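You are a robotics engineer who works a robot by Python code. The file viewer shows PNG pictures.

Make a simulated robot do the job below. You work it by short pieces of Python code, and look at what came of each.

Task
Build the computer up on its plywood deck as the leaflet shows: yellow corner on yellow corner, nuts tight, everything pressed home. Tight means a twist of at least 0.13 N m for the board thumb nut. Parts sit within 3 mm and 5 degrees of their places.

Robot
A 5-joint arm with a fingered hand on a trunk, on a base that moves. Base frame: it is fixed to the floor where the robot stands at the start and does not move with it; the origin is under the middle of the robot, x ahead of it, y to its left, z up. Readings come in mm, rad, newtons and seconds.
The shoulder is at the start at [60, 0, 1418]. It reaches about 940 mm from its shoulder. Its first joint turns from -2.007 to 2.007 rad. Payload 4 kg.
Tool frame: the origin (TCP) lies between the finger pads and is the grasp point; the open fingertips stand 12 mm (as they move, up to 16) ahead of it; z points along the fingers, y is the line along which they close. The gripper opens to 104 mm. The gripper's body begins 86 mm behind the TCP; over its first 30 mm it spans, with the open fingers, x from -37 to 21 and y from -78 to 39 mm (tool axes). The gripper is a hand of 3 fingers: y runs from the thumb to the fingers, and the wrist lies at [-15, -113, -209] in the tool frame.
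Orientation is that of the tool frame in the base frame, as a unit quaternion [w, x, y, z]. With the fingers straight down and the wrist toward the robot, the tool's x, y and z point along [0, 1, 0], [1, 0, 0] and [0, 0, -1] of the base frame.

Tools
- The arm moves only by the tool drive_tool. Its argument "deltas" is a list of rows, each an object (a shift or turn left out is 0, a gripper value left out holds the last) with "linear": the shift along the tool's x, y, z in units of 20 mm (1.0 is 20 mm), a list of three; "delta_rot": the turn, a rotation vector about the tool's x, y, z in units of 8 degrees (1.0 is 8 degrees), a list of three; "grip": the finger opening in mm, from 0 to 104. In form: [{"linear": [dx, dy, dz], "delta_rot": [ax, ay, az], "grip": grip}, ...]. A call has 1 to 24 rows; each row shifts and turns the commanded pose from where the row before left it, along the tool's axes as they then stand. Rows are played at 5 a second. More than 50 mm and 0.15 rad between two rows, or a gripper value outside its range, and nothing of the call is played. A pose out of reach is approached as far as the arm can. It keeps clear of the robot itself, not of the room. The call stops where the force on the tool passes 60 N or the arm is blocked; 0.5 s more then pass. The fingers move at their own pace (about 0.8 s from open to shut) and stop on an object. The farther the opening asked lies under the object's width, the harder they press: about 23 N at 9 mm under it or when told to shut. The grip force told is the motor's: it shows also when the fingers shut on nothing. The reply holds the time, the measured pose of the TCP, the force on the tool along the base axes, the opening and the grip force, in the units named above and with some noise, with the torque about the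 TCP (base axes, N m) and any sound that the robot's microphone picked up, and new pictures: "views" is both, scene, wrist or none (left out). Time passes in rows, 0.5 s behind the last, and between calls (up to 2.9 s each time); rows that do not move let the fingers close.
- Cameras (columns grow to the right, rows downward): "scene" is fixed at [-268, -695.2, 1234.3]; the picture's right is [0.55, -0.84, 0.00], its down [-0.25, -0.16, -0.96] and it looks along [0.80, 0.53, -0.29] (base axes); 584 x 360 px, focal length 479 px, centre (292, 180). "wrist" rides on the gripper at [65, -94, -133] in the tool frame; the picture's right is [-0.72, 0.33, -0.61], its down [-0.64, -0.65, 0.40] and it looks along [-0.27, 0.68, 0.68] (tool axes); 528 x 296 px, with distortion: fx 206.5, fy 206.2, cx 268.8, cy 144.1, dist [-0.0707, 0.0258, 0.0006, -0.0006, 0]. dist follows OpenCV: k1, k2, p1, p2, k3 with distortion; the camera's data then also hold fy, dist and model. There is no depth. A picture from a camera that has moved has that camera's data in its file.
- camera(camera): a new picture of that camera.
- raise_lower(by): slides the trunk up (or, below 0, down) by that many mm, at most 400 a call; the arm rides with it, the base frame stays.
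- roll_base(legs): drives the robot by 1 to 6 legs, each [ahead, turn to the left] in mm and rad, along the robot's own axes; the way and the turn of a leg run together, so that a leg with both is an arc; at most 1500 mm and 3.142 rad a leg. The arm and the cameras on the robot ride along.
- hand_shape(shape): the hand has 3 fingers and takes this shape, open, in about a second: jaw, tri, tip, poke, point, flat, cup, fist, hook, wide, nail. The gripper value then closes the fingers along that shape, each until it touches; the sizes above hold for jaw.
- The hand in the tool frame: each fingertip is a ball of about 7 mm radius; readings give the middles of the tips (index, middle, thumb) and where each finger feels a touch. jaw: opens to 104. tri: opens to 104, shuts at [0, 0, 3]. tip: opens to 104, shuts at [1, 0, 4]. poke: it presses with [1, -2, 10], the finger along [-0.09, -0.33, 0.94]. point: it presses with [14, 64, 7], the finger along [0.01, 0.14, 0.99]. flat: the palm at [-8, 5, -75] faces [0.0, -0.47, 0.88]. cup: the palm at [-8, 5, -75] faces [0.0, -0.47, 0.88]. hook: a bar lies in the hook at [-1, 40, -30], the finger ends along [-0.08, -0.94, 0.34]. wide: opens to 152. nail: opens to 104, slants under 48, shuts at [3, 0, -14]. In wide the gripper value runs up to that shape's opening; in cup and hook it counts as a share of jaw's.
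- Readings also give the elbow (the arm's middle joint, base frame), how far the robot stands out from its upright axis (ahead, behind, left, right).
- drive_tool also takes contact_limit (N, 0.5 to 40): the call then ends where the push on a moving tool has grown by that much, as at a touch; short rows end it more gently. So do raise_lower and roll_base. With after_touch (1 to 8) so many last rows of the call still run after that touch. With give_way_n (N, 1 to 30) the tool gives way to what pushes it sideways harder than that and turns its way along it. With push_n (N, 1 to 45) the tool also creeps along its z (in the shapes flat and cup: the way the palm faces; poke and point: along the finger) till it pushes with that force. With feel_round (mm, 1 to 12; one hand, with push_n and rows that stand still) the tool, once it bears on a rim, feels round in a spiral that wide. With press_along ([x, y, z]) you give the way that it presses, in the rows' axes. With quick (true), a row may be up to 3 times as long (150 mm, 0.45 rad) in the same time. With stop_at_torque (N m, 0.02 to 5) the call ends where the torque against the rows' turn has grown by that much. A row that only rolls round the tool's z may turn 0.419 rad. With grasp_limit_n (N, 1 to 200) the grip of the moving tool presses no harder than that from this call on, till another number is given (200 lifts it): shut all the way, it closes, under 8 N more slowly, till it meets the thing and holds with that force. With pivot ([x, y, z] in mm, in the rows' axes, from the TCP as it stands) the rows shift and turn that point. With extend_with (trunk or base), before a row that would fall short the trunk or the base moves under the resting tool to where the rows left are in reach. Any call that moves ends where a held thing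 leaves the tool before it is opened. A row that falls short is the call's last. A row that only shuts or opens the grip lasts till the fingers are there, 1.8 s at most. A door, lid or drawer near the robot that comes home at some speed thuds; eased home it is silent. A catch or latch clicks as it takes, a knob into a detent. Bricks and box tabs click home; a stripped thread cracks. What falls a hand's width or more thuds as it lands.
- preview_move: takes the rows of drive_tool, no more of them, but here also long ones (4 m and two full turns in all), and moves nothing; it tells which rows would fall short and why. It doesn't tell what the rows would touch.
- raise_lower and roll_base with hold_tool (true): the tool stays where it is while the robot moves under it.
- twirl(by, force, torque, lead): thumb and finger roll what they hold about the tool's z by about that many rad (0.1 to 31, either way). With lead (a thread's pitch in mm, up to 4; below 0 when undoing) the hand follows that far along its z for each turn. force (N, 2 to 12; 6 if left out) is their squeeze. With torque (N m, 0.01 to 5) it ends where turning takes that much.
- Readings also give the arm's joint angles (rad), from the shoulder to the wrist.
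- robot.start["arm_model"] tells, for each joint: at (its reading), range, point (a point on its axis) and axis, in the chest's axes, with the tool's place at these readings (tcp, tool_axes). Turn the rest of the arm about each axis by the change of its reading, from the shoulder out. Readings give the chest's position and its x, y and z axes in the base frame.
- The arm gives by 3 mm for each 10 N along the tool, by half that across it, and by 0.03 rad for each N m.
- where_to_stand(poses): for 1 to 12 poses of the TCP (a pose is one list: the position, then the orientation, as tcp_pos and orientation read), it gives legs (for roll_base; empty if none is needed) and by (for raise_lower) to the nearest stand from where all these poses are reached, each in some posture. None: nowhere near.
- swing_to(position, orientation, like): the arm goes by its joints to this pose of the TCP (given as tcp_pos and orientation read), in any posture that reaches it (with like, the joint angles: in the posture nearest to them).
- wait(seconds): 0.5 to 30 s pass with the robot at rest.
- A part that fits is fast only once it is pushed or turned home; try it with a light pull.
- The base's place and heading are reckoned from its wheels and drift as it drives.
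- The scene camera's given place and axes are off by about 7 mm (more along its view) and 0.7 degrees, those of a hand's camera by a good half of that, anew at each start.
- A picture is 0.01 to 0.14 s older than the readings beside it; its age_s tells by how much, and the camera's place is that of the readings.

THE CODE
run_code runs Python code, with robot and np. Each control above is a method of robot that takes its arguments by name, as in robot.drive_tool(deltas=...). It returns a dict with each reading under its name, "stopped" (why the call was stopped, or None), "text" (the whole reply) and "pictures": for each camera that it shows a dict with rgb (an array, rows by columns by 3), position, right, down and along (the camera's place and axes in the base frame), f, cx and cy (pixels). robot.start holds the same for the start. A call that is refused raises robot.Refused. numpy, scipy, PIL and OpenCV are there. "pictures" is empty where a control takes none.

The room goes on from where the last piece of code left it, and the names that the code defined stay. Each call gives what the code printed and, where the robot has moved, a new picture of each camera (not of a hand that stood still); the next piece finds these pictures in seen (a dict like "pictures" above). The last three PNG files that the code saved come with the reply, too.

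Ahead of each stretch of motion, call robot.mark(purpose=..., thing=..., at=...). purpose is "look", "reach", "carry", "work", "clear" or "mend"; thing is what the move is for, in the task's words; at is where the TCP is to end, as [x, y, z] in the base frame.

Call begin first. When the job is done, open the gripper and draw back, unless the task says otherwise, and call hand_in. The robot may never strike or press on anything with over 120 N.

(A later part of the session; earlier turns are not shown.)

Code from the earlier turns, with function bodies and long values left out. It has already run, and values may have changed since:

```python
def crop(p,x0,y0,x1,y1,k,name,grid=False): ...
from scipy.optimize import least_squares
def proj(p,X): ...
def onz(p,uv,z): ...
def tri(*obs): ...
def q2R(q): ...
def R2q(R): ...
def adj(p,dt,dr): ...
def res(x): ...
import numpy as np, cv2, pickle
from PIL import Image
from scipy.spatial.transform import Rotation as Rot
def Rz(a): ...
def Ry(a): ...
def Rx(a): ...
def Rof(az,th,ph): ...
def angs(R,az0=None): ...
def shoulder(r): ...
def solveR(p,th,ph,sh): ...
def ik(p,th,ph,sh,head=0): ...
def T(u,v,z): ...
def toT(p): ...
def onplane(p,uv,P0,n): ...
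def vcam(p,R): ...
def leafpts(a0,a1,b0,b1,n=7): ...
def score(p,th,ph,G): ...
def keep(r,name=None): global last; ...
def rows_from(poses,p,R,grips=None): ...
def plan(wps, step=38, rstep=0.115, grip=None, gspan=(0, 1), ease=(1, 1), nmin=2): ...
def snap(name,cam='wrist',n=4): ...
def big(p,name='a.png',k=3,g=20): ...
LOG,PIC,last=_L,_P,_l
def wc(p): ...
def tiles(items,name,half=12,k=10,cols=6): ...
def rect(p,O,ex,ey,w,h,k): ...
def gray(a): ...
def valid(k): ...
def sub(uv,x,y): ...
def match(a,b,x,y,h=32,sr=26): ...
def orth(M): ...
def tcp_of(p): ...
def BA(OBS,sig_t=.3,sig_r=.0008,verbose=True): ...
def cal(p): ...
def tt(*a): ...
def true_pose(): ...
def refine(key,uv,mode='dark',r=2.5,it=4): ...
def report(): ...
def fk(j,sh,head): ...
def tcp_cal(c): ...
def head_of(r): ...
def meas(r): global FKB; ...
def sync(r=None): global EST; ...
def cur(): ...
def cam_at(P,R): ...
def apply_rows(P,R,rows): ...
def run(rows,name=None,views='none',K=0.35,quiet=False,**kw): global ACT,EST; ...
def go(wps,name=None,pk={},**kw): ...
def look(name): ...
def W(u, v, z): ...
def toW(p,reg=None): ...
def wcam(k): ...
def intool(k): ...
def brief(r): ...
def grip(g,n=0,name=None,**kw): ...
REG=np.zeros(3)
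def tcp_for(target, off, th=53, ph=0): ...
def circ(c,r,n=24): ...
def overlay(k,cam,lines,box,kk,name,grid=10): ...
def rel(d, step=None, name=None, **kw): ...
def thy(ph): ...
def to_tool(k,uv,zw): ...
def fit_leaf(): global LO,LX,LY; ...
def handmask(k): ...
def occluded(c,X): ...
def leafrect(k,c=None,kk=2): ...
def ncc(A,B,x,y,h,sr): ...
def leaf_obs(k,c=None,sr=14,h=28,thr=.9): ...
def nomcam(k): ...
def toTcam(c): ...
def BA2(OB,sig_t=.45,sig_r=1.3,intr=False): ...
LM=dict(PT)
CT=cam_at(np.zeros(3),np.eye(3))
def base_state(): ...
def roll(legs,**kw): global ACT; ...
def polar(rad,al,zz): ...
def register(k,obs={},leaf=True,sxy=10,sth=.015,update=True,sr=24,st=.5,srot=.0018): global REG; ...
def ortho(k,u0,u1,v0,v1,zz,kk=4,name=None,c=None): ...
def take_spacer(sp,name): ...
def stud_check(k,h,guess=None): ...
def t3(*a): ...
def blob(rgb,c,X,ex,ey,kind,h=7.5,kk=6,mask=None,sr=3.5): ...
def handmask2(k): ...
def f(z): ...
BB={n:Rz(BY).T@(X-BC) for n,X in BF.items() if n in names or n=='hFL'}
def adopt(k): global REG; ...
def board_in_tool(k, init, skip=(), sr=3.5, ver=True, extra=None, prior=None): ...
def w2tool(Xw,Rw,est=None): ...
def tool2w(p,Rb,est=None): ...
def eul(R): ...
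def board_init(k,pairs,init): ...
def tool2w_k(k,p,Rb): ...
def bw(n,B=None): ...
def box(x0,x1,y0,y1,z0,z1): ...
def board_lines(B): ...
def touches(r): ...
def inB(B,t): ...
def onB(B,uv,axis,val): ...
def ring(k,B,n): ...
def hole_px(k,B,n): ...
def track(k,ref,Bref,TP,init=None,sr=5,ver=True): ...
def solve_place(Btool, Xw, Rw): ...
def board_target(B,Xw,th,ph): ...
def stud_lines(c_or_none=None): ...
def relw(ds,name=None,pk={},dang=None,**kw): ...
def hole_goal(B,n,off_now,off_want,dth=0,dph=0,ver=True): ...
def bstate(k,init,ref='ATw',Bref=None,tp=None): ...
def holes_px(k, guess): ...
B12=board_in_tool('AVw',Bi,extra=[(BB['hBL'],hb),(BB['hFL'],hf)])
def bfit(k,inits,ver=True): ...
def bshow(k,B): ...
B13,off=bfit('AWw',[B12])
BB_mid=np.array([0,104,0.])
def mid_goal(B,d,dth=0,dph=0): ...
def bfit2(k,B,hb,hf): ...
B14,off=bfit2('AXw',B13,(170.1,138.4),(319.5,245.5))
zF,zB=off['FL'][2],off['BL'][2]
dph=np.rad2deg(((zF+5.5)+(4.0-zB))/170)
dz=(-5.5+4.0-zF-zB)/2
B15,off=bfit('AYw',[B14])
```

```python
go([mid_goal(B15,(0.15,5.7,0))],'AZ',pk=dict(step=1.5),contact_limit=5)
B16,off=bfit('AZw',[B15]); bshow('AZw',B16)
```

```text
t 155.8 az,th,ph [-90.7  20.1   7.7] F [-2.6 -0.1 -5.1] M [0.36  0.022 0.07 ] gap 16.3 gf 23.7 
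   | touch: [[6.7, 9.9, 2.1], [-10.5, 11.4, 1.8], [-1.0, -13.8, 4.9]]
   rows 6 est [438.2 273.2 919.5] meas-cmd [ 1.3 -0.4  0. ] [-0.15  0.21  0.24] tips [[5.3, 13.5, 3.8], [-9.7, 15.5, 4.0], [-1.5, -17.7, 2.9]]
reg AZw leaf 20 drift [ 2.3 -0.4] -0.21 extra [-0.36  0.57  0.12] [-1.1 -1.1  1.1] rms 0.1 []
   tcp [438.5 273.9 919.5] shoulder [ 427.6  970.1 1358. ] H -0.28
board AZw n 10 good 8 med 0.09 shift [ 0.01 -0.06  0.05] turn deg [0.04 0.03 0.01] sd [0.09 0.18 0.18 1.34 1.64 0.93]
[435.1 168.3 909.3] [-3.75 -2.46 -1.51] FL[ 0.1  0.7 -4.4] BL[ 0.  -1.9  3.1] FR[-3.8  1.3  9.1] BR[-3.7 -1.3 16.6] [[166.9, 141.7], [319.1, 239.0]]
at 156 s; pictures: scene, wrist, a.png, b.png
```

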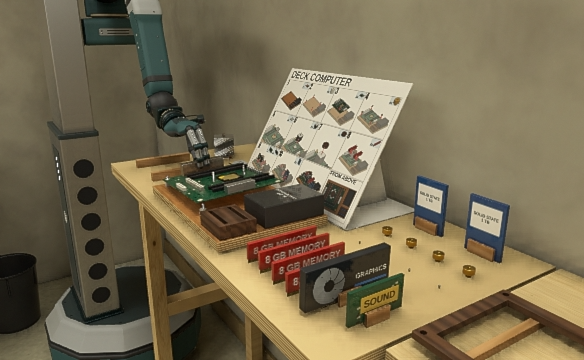

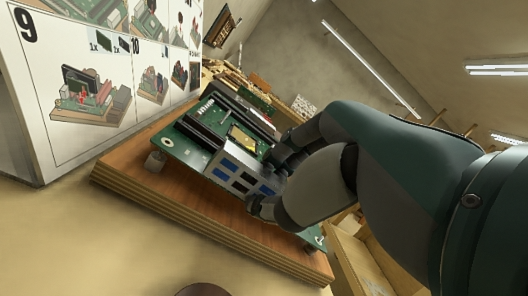

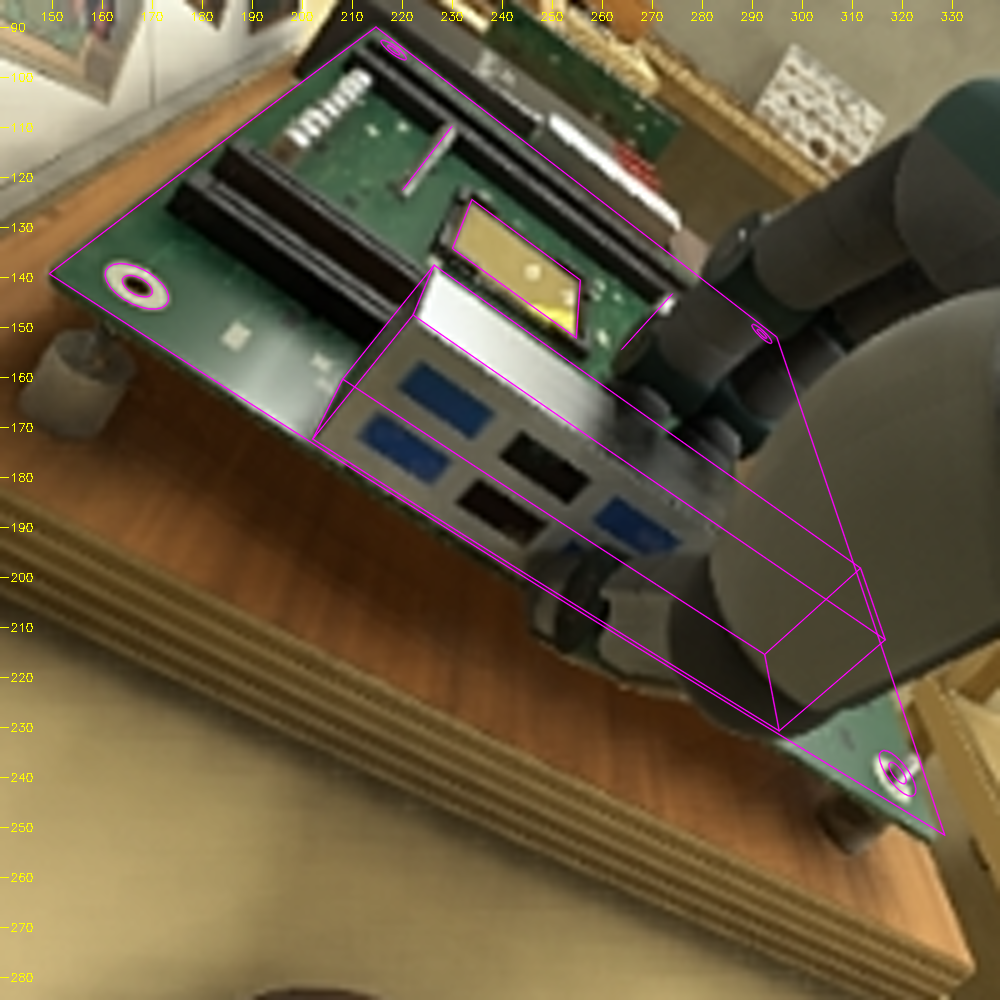

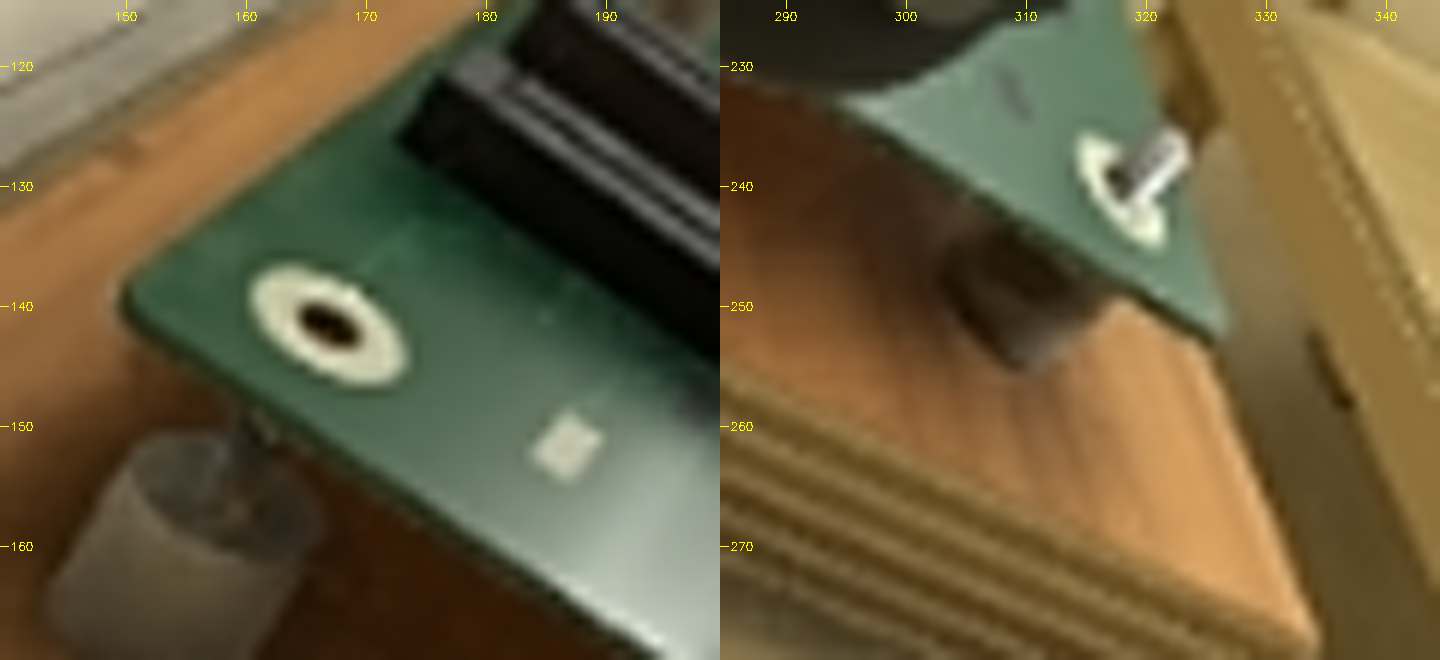

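```python
go([mid_goal(B16,(-0.4,0.9,0)),mid_goal(B16,(-0.4,0.9,-1.0),0,-0.6),mid_goal(B16,(-0.4,0.9,-3.2),0,-2.0)],'BA',pk=dict(step=0.8,rstep=.01),contact_limit=3.5)
B17,off=bfit('BAw',[B16]); bshow('BAw',B17)
```

```text
t 157.7 az,th,ph [-90.6  20.3   6. ] F [-2.2 -0.2 -3.8] M [0.313 0.057 0.09 ] gap 15.6 gf 22.9 
   | touch: [[6.7, 10.2, 2.6], [-10.1, 10.7, 1.6], [0.2, -14.4, 4.5]]
   rows 7 est [438.7 274.4 916.2] meas-cmd [1.  0.8 0. ] [ 0.03 -0.02  0.05] tips [[7.0, 14.1, 4.4], [-9.7, 15.5, 4.0], [-1.5, -17.7, 2.9]]
reg BAw leaf 19 drift [ 0.4 -0.6] -0.04 extra [-0.01  0.01  0.  ] [-0.2 -0.1 -0. ] rms 0.07 []
   tcp [438.8 275.  916.2] shoulder [ 427.7  970.  1358. ] H -0.27
board BAw n 9 good 8 med 0.08 shift [-0.  0.  0.] turn deg [ 0. -0.  0.] sd [0.1  0.18 0.18 1.39 1.65 0.92]
[437.3 169.1 907.1] [-4.09 -0.71 -0.54] FL[ 0.4  0.2 -4.5] BL[ 0.5  0.3 -2.4] FR[ 0.2  0.8 10.3] BR[ 0.5  0.9 12.4] [[166.5, 141.5], [318.6, 238.4]]
at 158 s; pictures: scene, wrist, a.png, b.png
```

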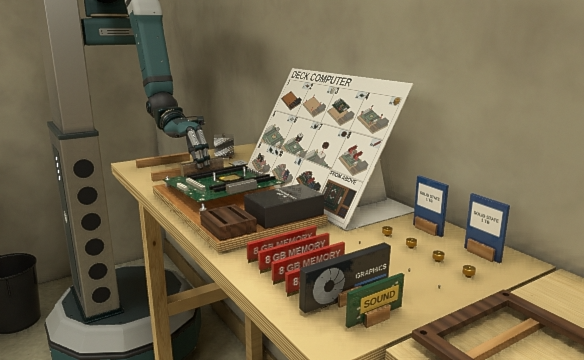

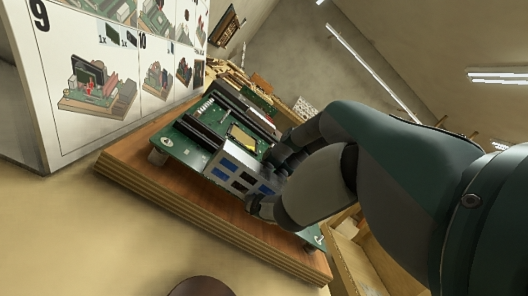

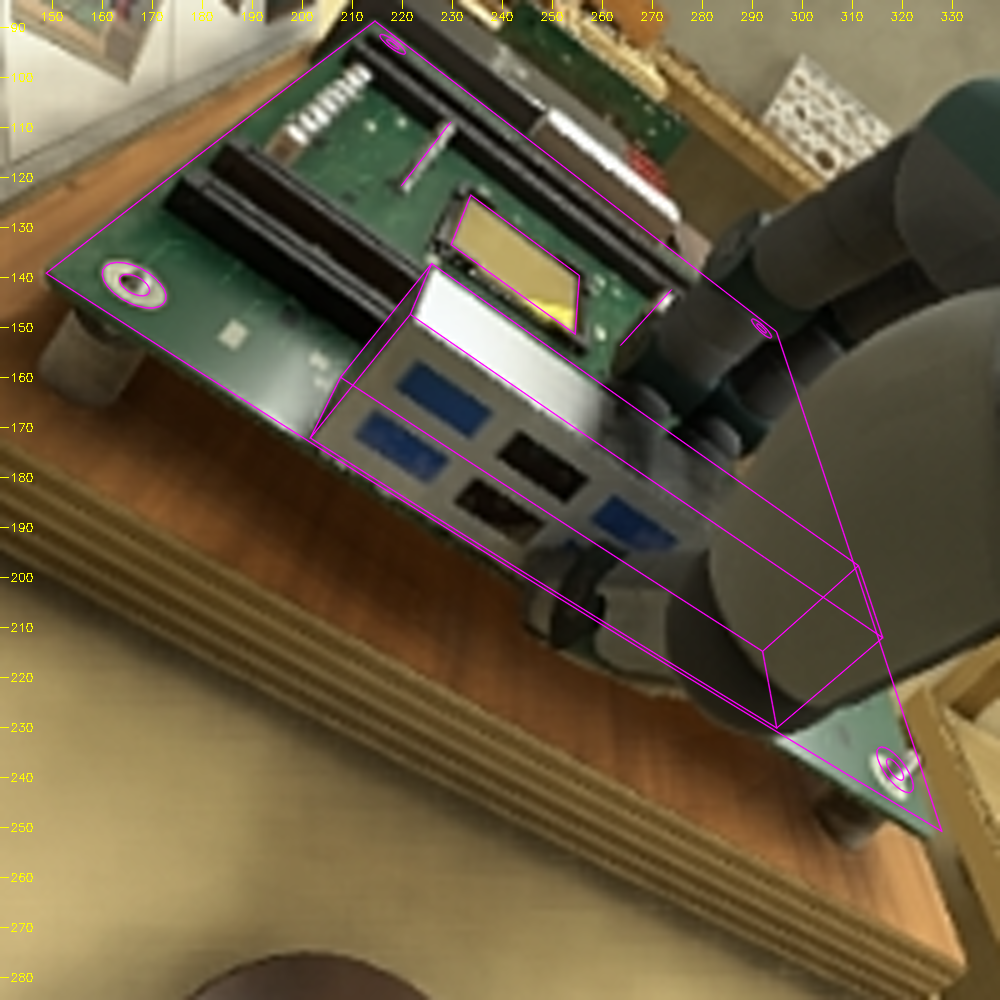

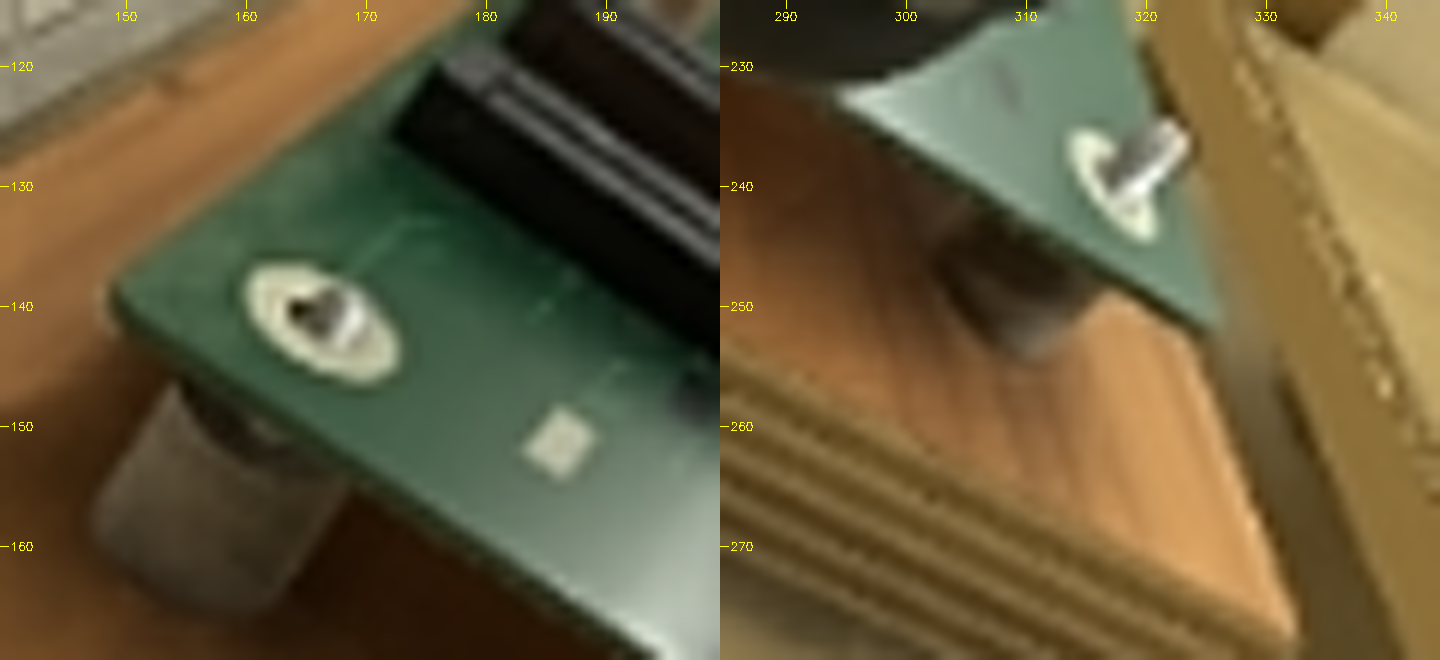

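```python
go([mid_goal(B17,(-0.5,-0.3,-2.0),1.5,-0.7),mid_goal(B17,(-0.6,-0.3,-3.8),4.0,-0.7)],'BB',pk=dict(step=1.2,rstep=.008),contact_limit=3.5)
B18,off=bfit('BBw',[B17]); bshow('BBw',B18); crop(PIC['BBs'],150,150,310,240,8,'c.png',10)
```

```text
t 159.9 az,th,ph [-90.6  22.8   5.1] F [-1.9  0.2 -4.5] M [0.333 0.087 0.12 ] gap 16.6 gf 22.8 STOP
   | touch: [[6.3, 9.7, 1.9], [-10.4, 10.3, 1.3], [0.2, -13.0, 5.4]]
   | stopped in row 9: the force on the tool changed by as much as was asked; the commanded pose now lies on the row's line, as far along as the tool got
   rows 11 est [439.2 273.1 914.6] meas-cmd [1.  0.2 2.1] [-1.54  0.12  0.16] tips [[7.0, 14.1, 4.4], [-9.7, 15.5, 4.0], [-0.5, -18.4, 3.4]]
reg BBw leaf 18 drift [ 0.3 -0.8] 0.02 extra [-0.26  0.31  0.1 ] [0.7 0.4 0.6] rms 0.1 []
   tcp [438.7 273.9 914.6] shoulder [ 427.6  970.3 1358. ] H -0.28
board BBw n 5 good 4 med 0.18 shift [-0.9   1.03  0.69] turn deg [ 0.26  1.27 -0.12] sd [0.17 0.2  0.26 2.04 4.19 1.48]
[436.9 168.3 901.7] [-1.67 -0.08 -1.16] FL[ 1.   0.5 -4.7] BL[ 1.1 -1.4 -4.4] FR[-1.4  0.7  1.4] BR[-1.1 -1.1  1.7] [[163.5, 138.6], [318.8, 238.3]]
at 160 s; pictures: scene, wrist, a.png, b.png, c.png
```

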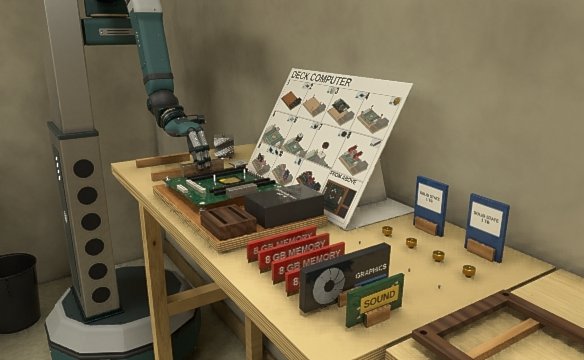

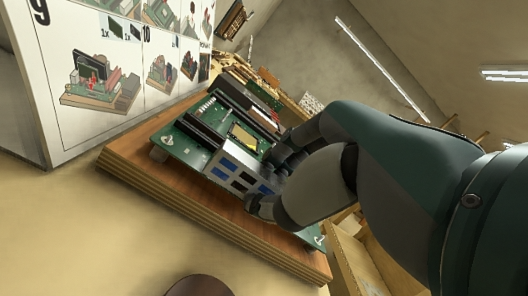

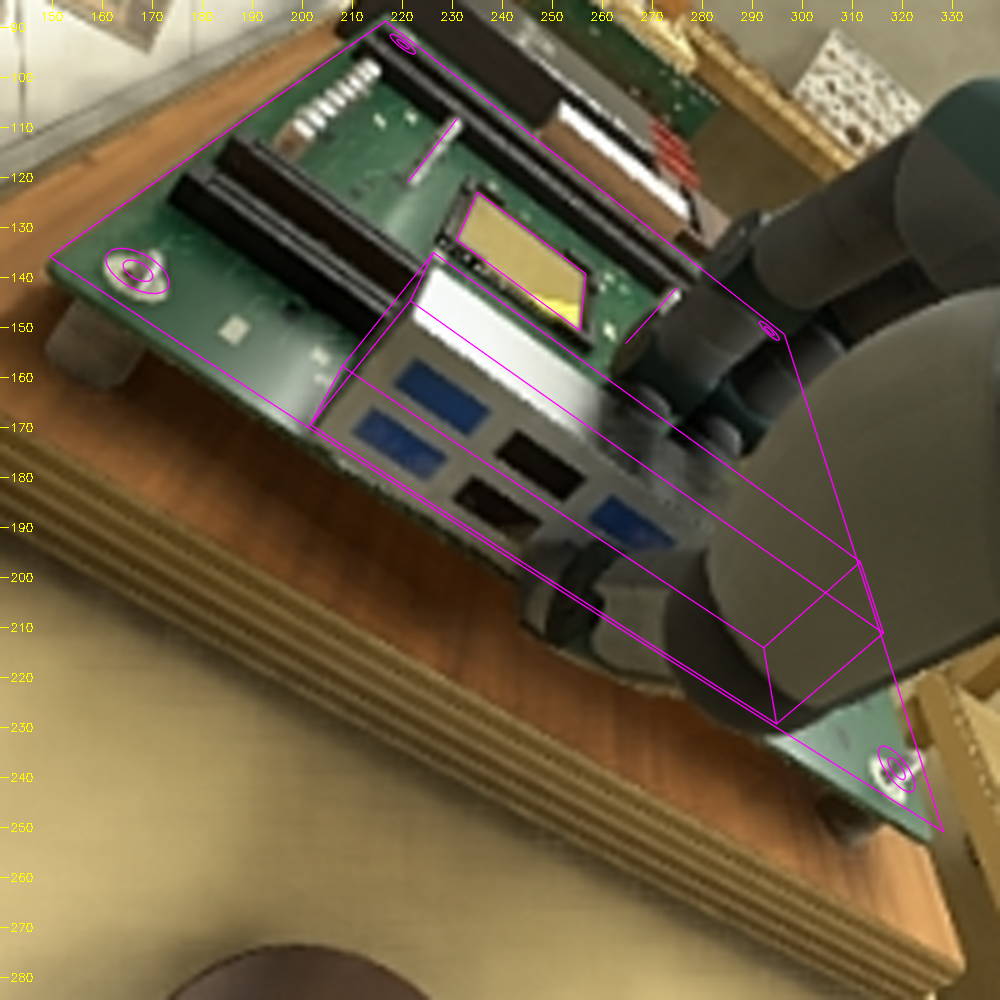

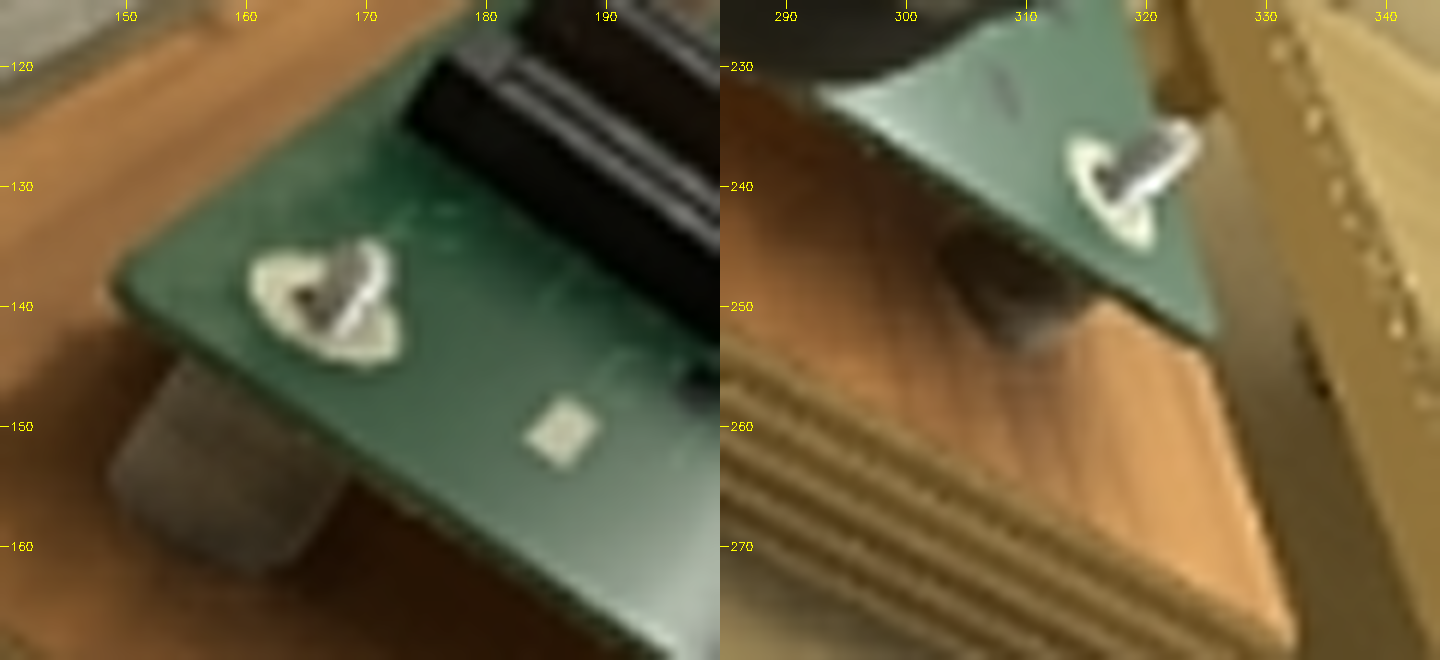

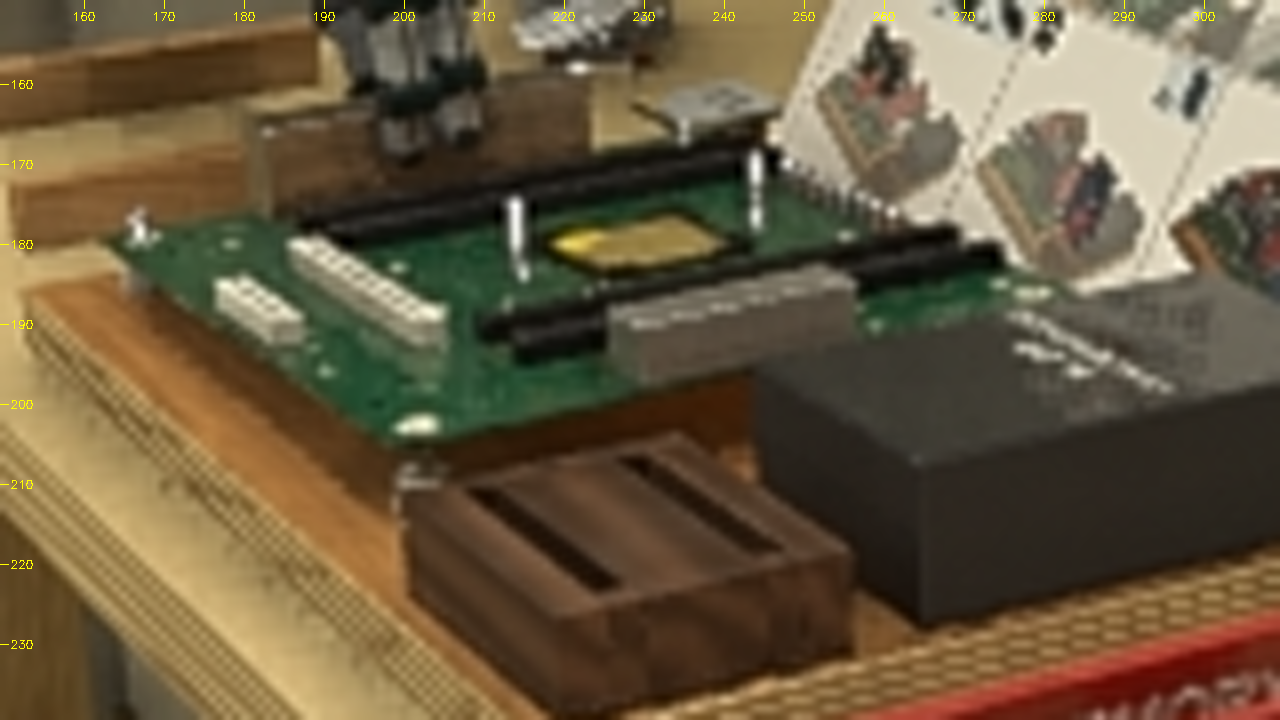

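```python
B18,off=bfit2('BBw',B17,(166.4,140.2),(317.0,240.5))
tilt=np.rad2deg((off['FR'][2]+off['BR'][2]-off['FL'][2]-off['BL'][2])/2/208); zl=(off['FL'][2]+off['BL'][2])/2
print(tilt,zl)
go([mid_goal(B18,(-0.5,0,(-7.5-zl)),tilt,0)],'BC',pk=dict(step=1.0,rstep=.006),contact_limit=6)
print(last['text'][-300:])
bshow('BCw',B18); crop(PIC['BCs'],150,150,310,240,8,'c.png',10)
```

```text
board BBw n 5 good 5 med 0.08 shift [-0.  0.  0.] turn deg [ 0. -0.  0.] sd [0.21 0.22 0.29 1.93 2.6  1.36]
[436.4 168.6 898.6] [-1.15 -0.72 -1.2 ] FL[ 0.6  0.9 -7.8] BL[ 0.7 -1.1 -5.6] FR[-1.9  1.  -3.6] BR[-1.7 -0.9 -1.4]
1.1440362624698264 -6.667073114913592
t 161.3 az,th,ph [-90.6  24.1   5.2] F [-1.1 -0.6 -1.9] M [0.225 0.161 0.21 ] gap 16.7 gf 23.2 
   | touch: [[4.7, 9.0, 2.4], [-9.8, 11.4, 0.6], [-0.3, -12.8, 5.2]]
   rows 5 est [438.8 272.9 913.4] meas-cmd [ 0.3  0.6 -1.3] [ 0.23 -0.08 -0.01] tips [[4.8, 14.0, 3.9], [-9.4, 15.0, 3.3], [-0.5, -18.4, 3.4]]
w a turn about the tool's z of: [0.0, 0.0]
trunk travel left (down, up): [-871.0, 119.0]
robot x, y, heading: [727.3, 751.7, -0.405]
stands out: [286.0, 286.0, 326.0, 733.0]
chest position: [727.3, 749.8, 1357.9]
chest axes: [[0.9208, -0.3901, 0.0], [0.3901, 0.9208, 0.0005], [-0.0002, -0.0004, 1.0]]
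at 161 s; pictures: scene, wrist, a.png, b.png, c.png
```

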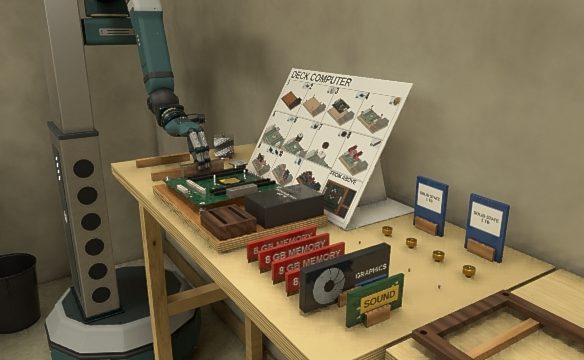

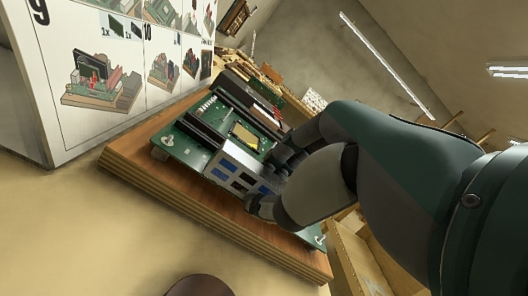

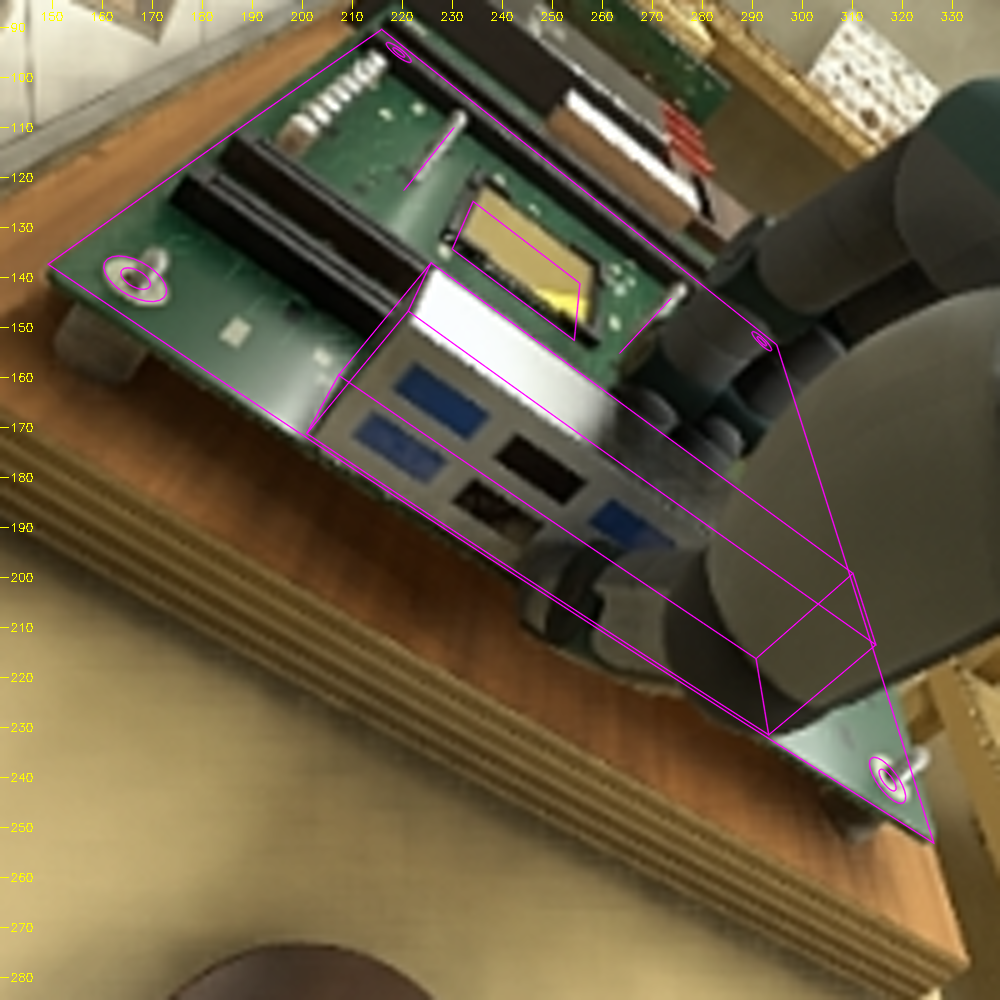

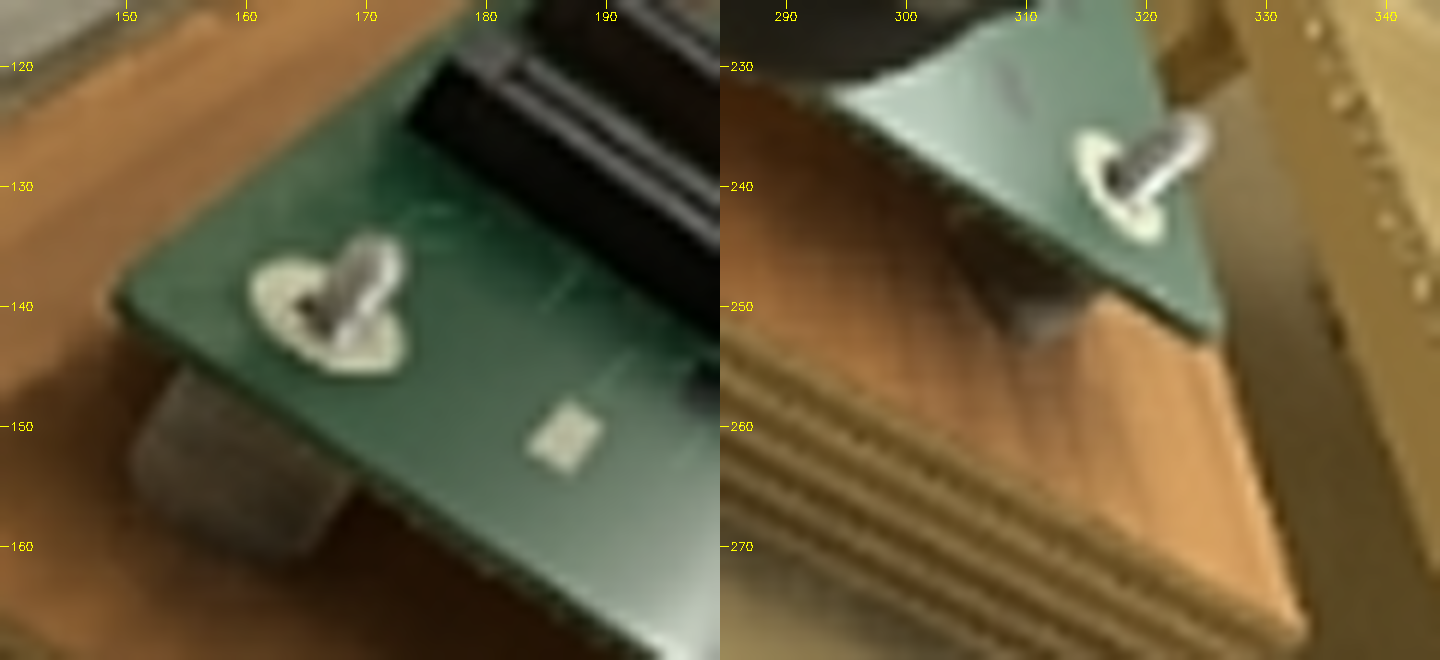

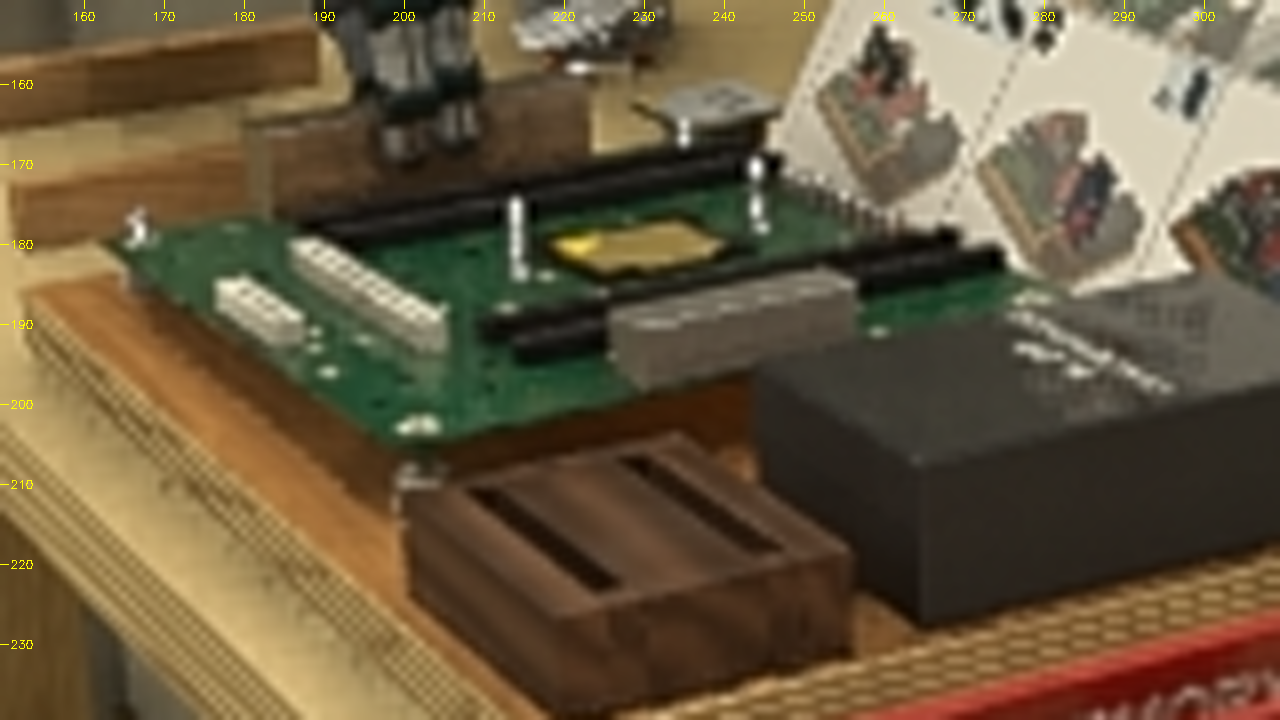

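```python
register('BCw',update=False)
hb,hf=(166.7,140.9),(317.7,240.0)
pairs=[('hBL',hb),('hFL',hf),((58,0,0),(222.3,120.8)),((58,0,21),(231.7,107.7)),((-14,0,21),(275.8,142)),('l0',(186.6,150.8)),((95,114,0),(149.3,138.5)),((-95,114,0),(326.7,252))]
Bi=board_init('BCw',pairs,B18)
B19=board_in_tool('BCw',Bi,extra=[(BB['hBL'],hb),(BB['hFL'],hf)])
for B in (Bi,B19):
    X,Rw=tool2w_k('BCw',*B)
    print(X.round(1),eul(Rw),' '.join(n+str((X+Rw@BB['h'+n]-LM['s'+n+'t']).round(1)) for n in ['FL','BL','FR','BR']))
overlay('BCw',CT,board_lines(B19)+[(np.array([B19[0]+B19[1]@v]),1) for v in BB.values()],(140,80,290,180),9,'a.png')
crop(PIC['BCs'],190,192,220,216,30,'b.png',5)
```

```text
reg BCw leaf 17 drift [-1.  -0.4] 0.04 extra [-0.08  0.09  0.03] [1.7 1.  0.4] rms 0.07 []
   tcp [439.3 273.2 913.4] shoulder [ 427.8  970.3 1358. ] H -0.27
init res 0.4
board BCw n 9 good 9 med 0.08 shift [ 0.59 -0.22 -1.48] turn deg [-0.48  0.56 -0.19] sd [0.09 0.16 0.18 1.28 1.79 0.87]
[436.7 167.9 899.4] [-2.17 -0.19 -1.21] FL[ 0.9  0.2 -8.1] BL[ 1.  -1.8 -7.4] FR[-1.6  0.4 -0.2] BR[-1.4 -1.5  0.4]
[437.2 168.8 900.6] [-2.71 -0.58 -0.81] FL[ 0.7  0.4 -8.4] BL[ 0.9 -0.4 -6.6] FR[-0.4  0.7  1.4] BR[-0.1 -0.   3.2]
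at 161 s; pictures: a.png, b.png
```

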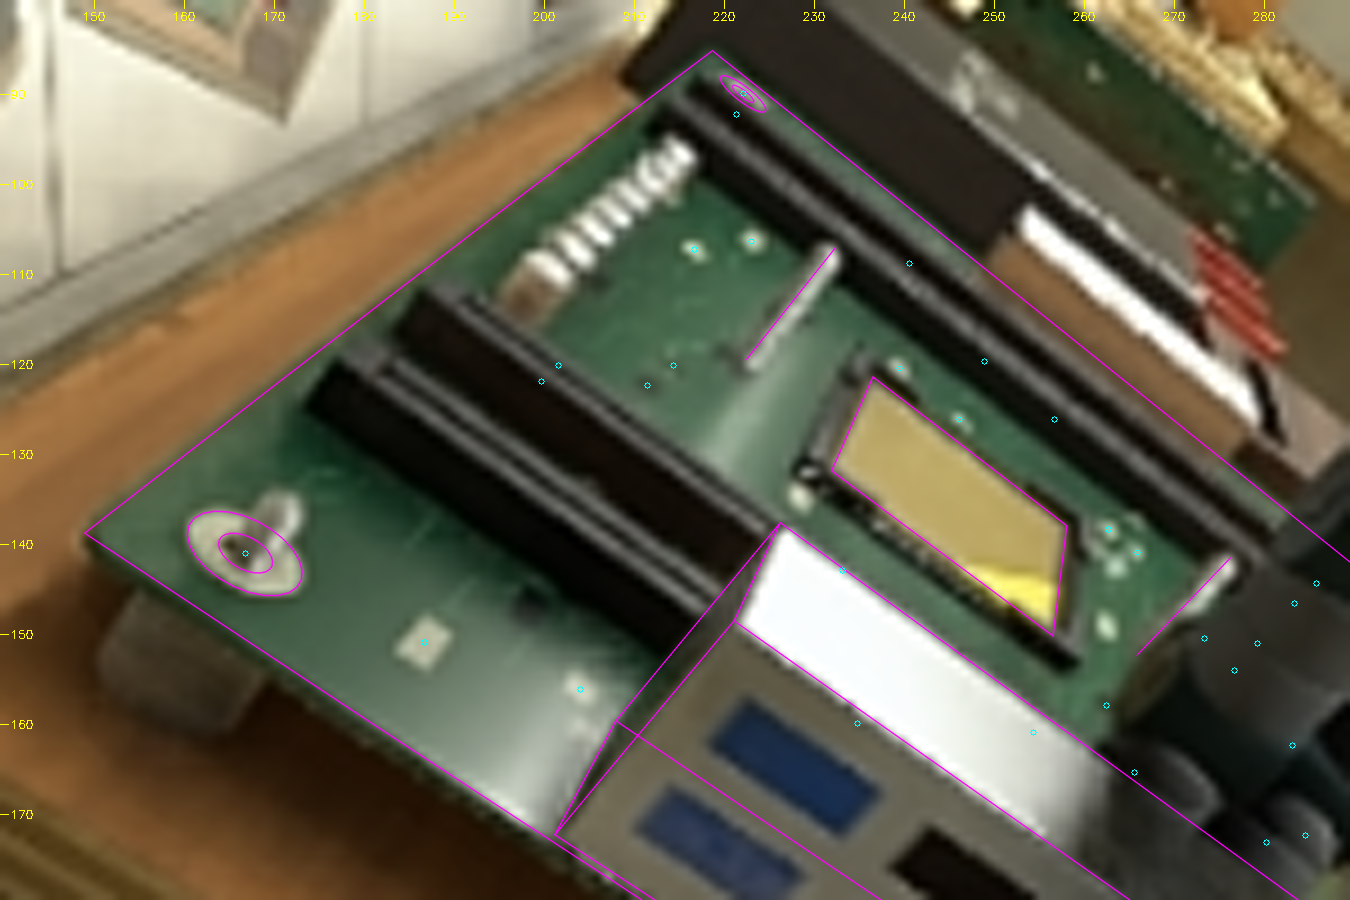

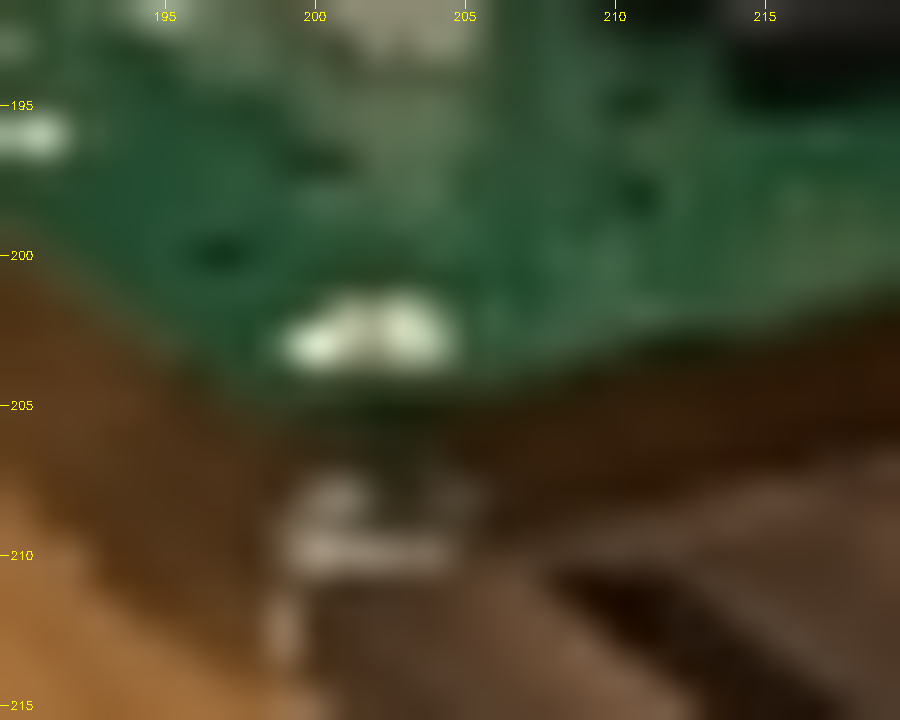

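```python
go([mid_goal(B19,(-0.2,-1.4,-0.4),0.3,-1.8)],'BD',pk=dict(step=.5,rstep=.008),contact_limit=9)
print(last['text'][-200:])
bshow('BDw',B19); crop(PIC['BDs'],150,150,310,240,8,'c.png',10)
```

```text
t 162.6 az,th,ph [-90.5  24.9   3.8] F [-2.1  2.1 -2. ] M [0.364 0.089 0.17 ] gap 16.4 gf 23.2 
   | touch: [[5.7, 9.2, 1.4], [-10.1, 11.1, 0.9], [0.8, -13.2, 5.2]]
   rows 6 est [439.1 272.1 912.8] meas-cmd [-0.1  1.9 -0.4] [ 0.58 -0.37 -0.18] tips [[5.9, 14.2, 3.2], [-10.0, 14.8, 4.5], [0.7, -17.1, 3.0]]
ading: [727.3, 751.7, -0.405]
stands out: [286.0, 286.0, 326.0, 734.0]
chest position: [727.2, 750.2, 1357.9]
chest axes: [[0.9207, -0.3902, 0.0002], [0.3902, 0.9207, 0.0002], [-0.0003, -0.0001, 1.0]]
at 163 s; pictures: scene, wrist, a.png, b.png, c.png
```

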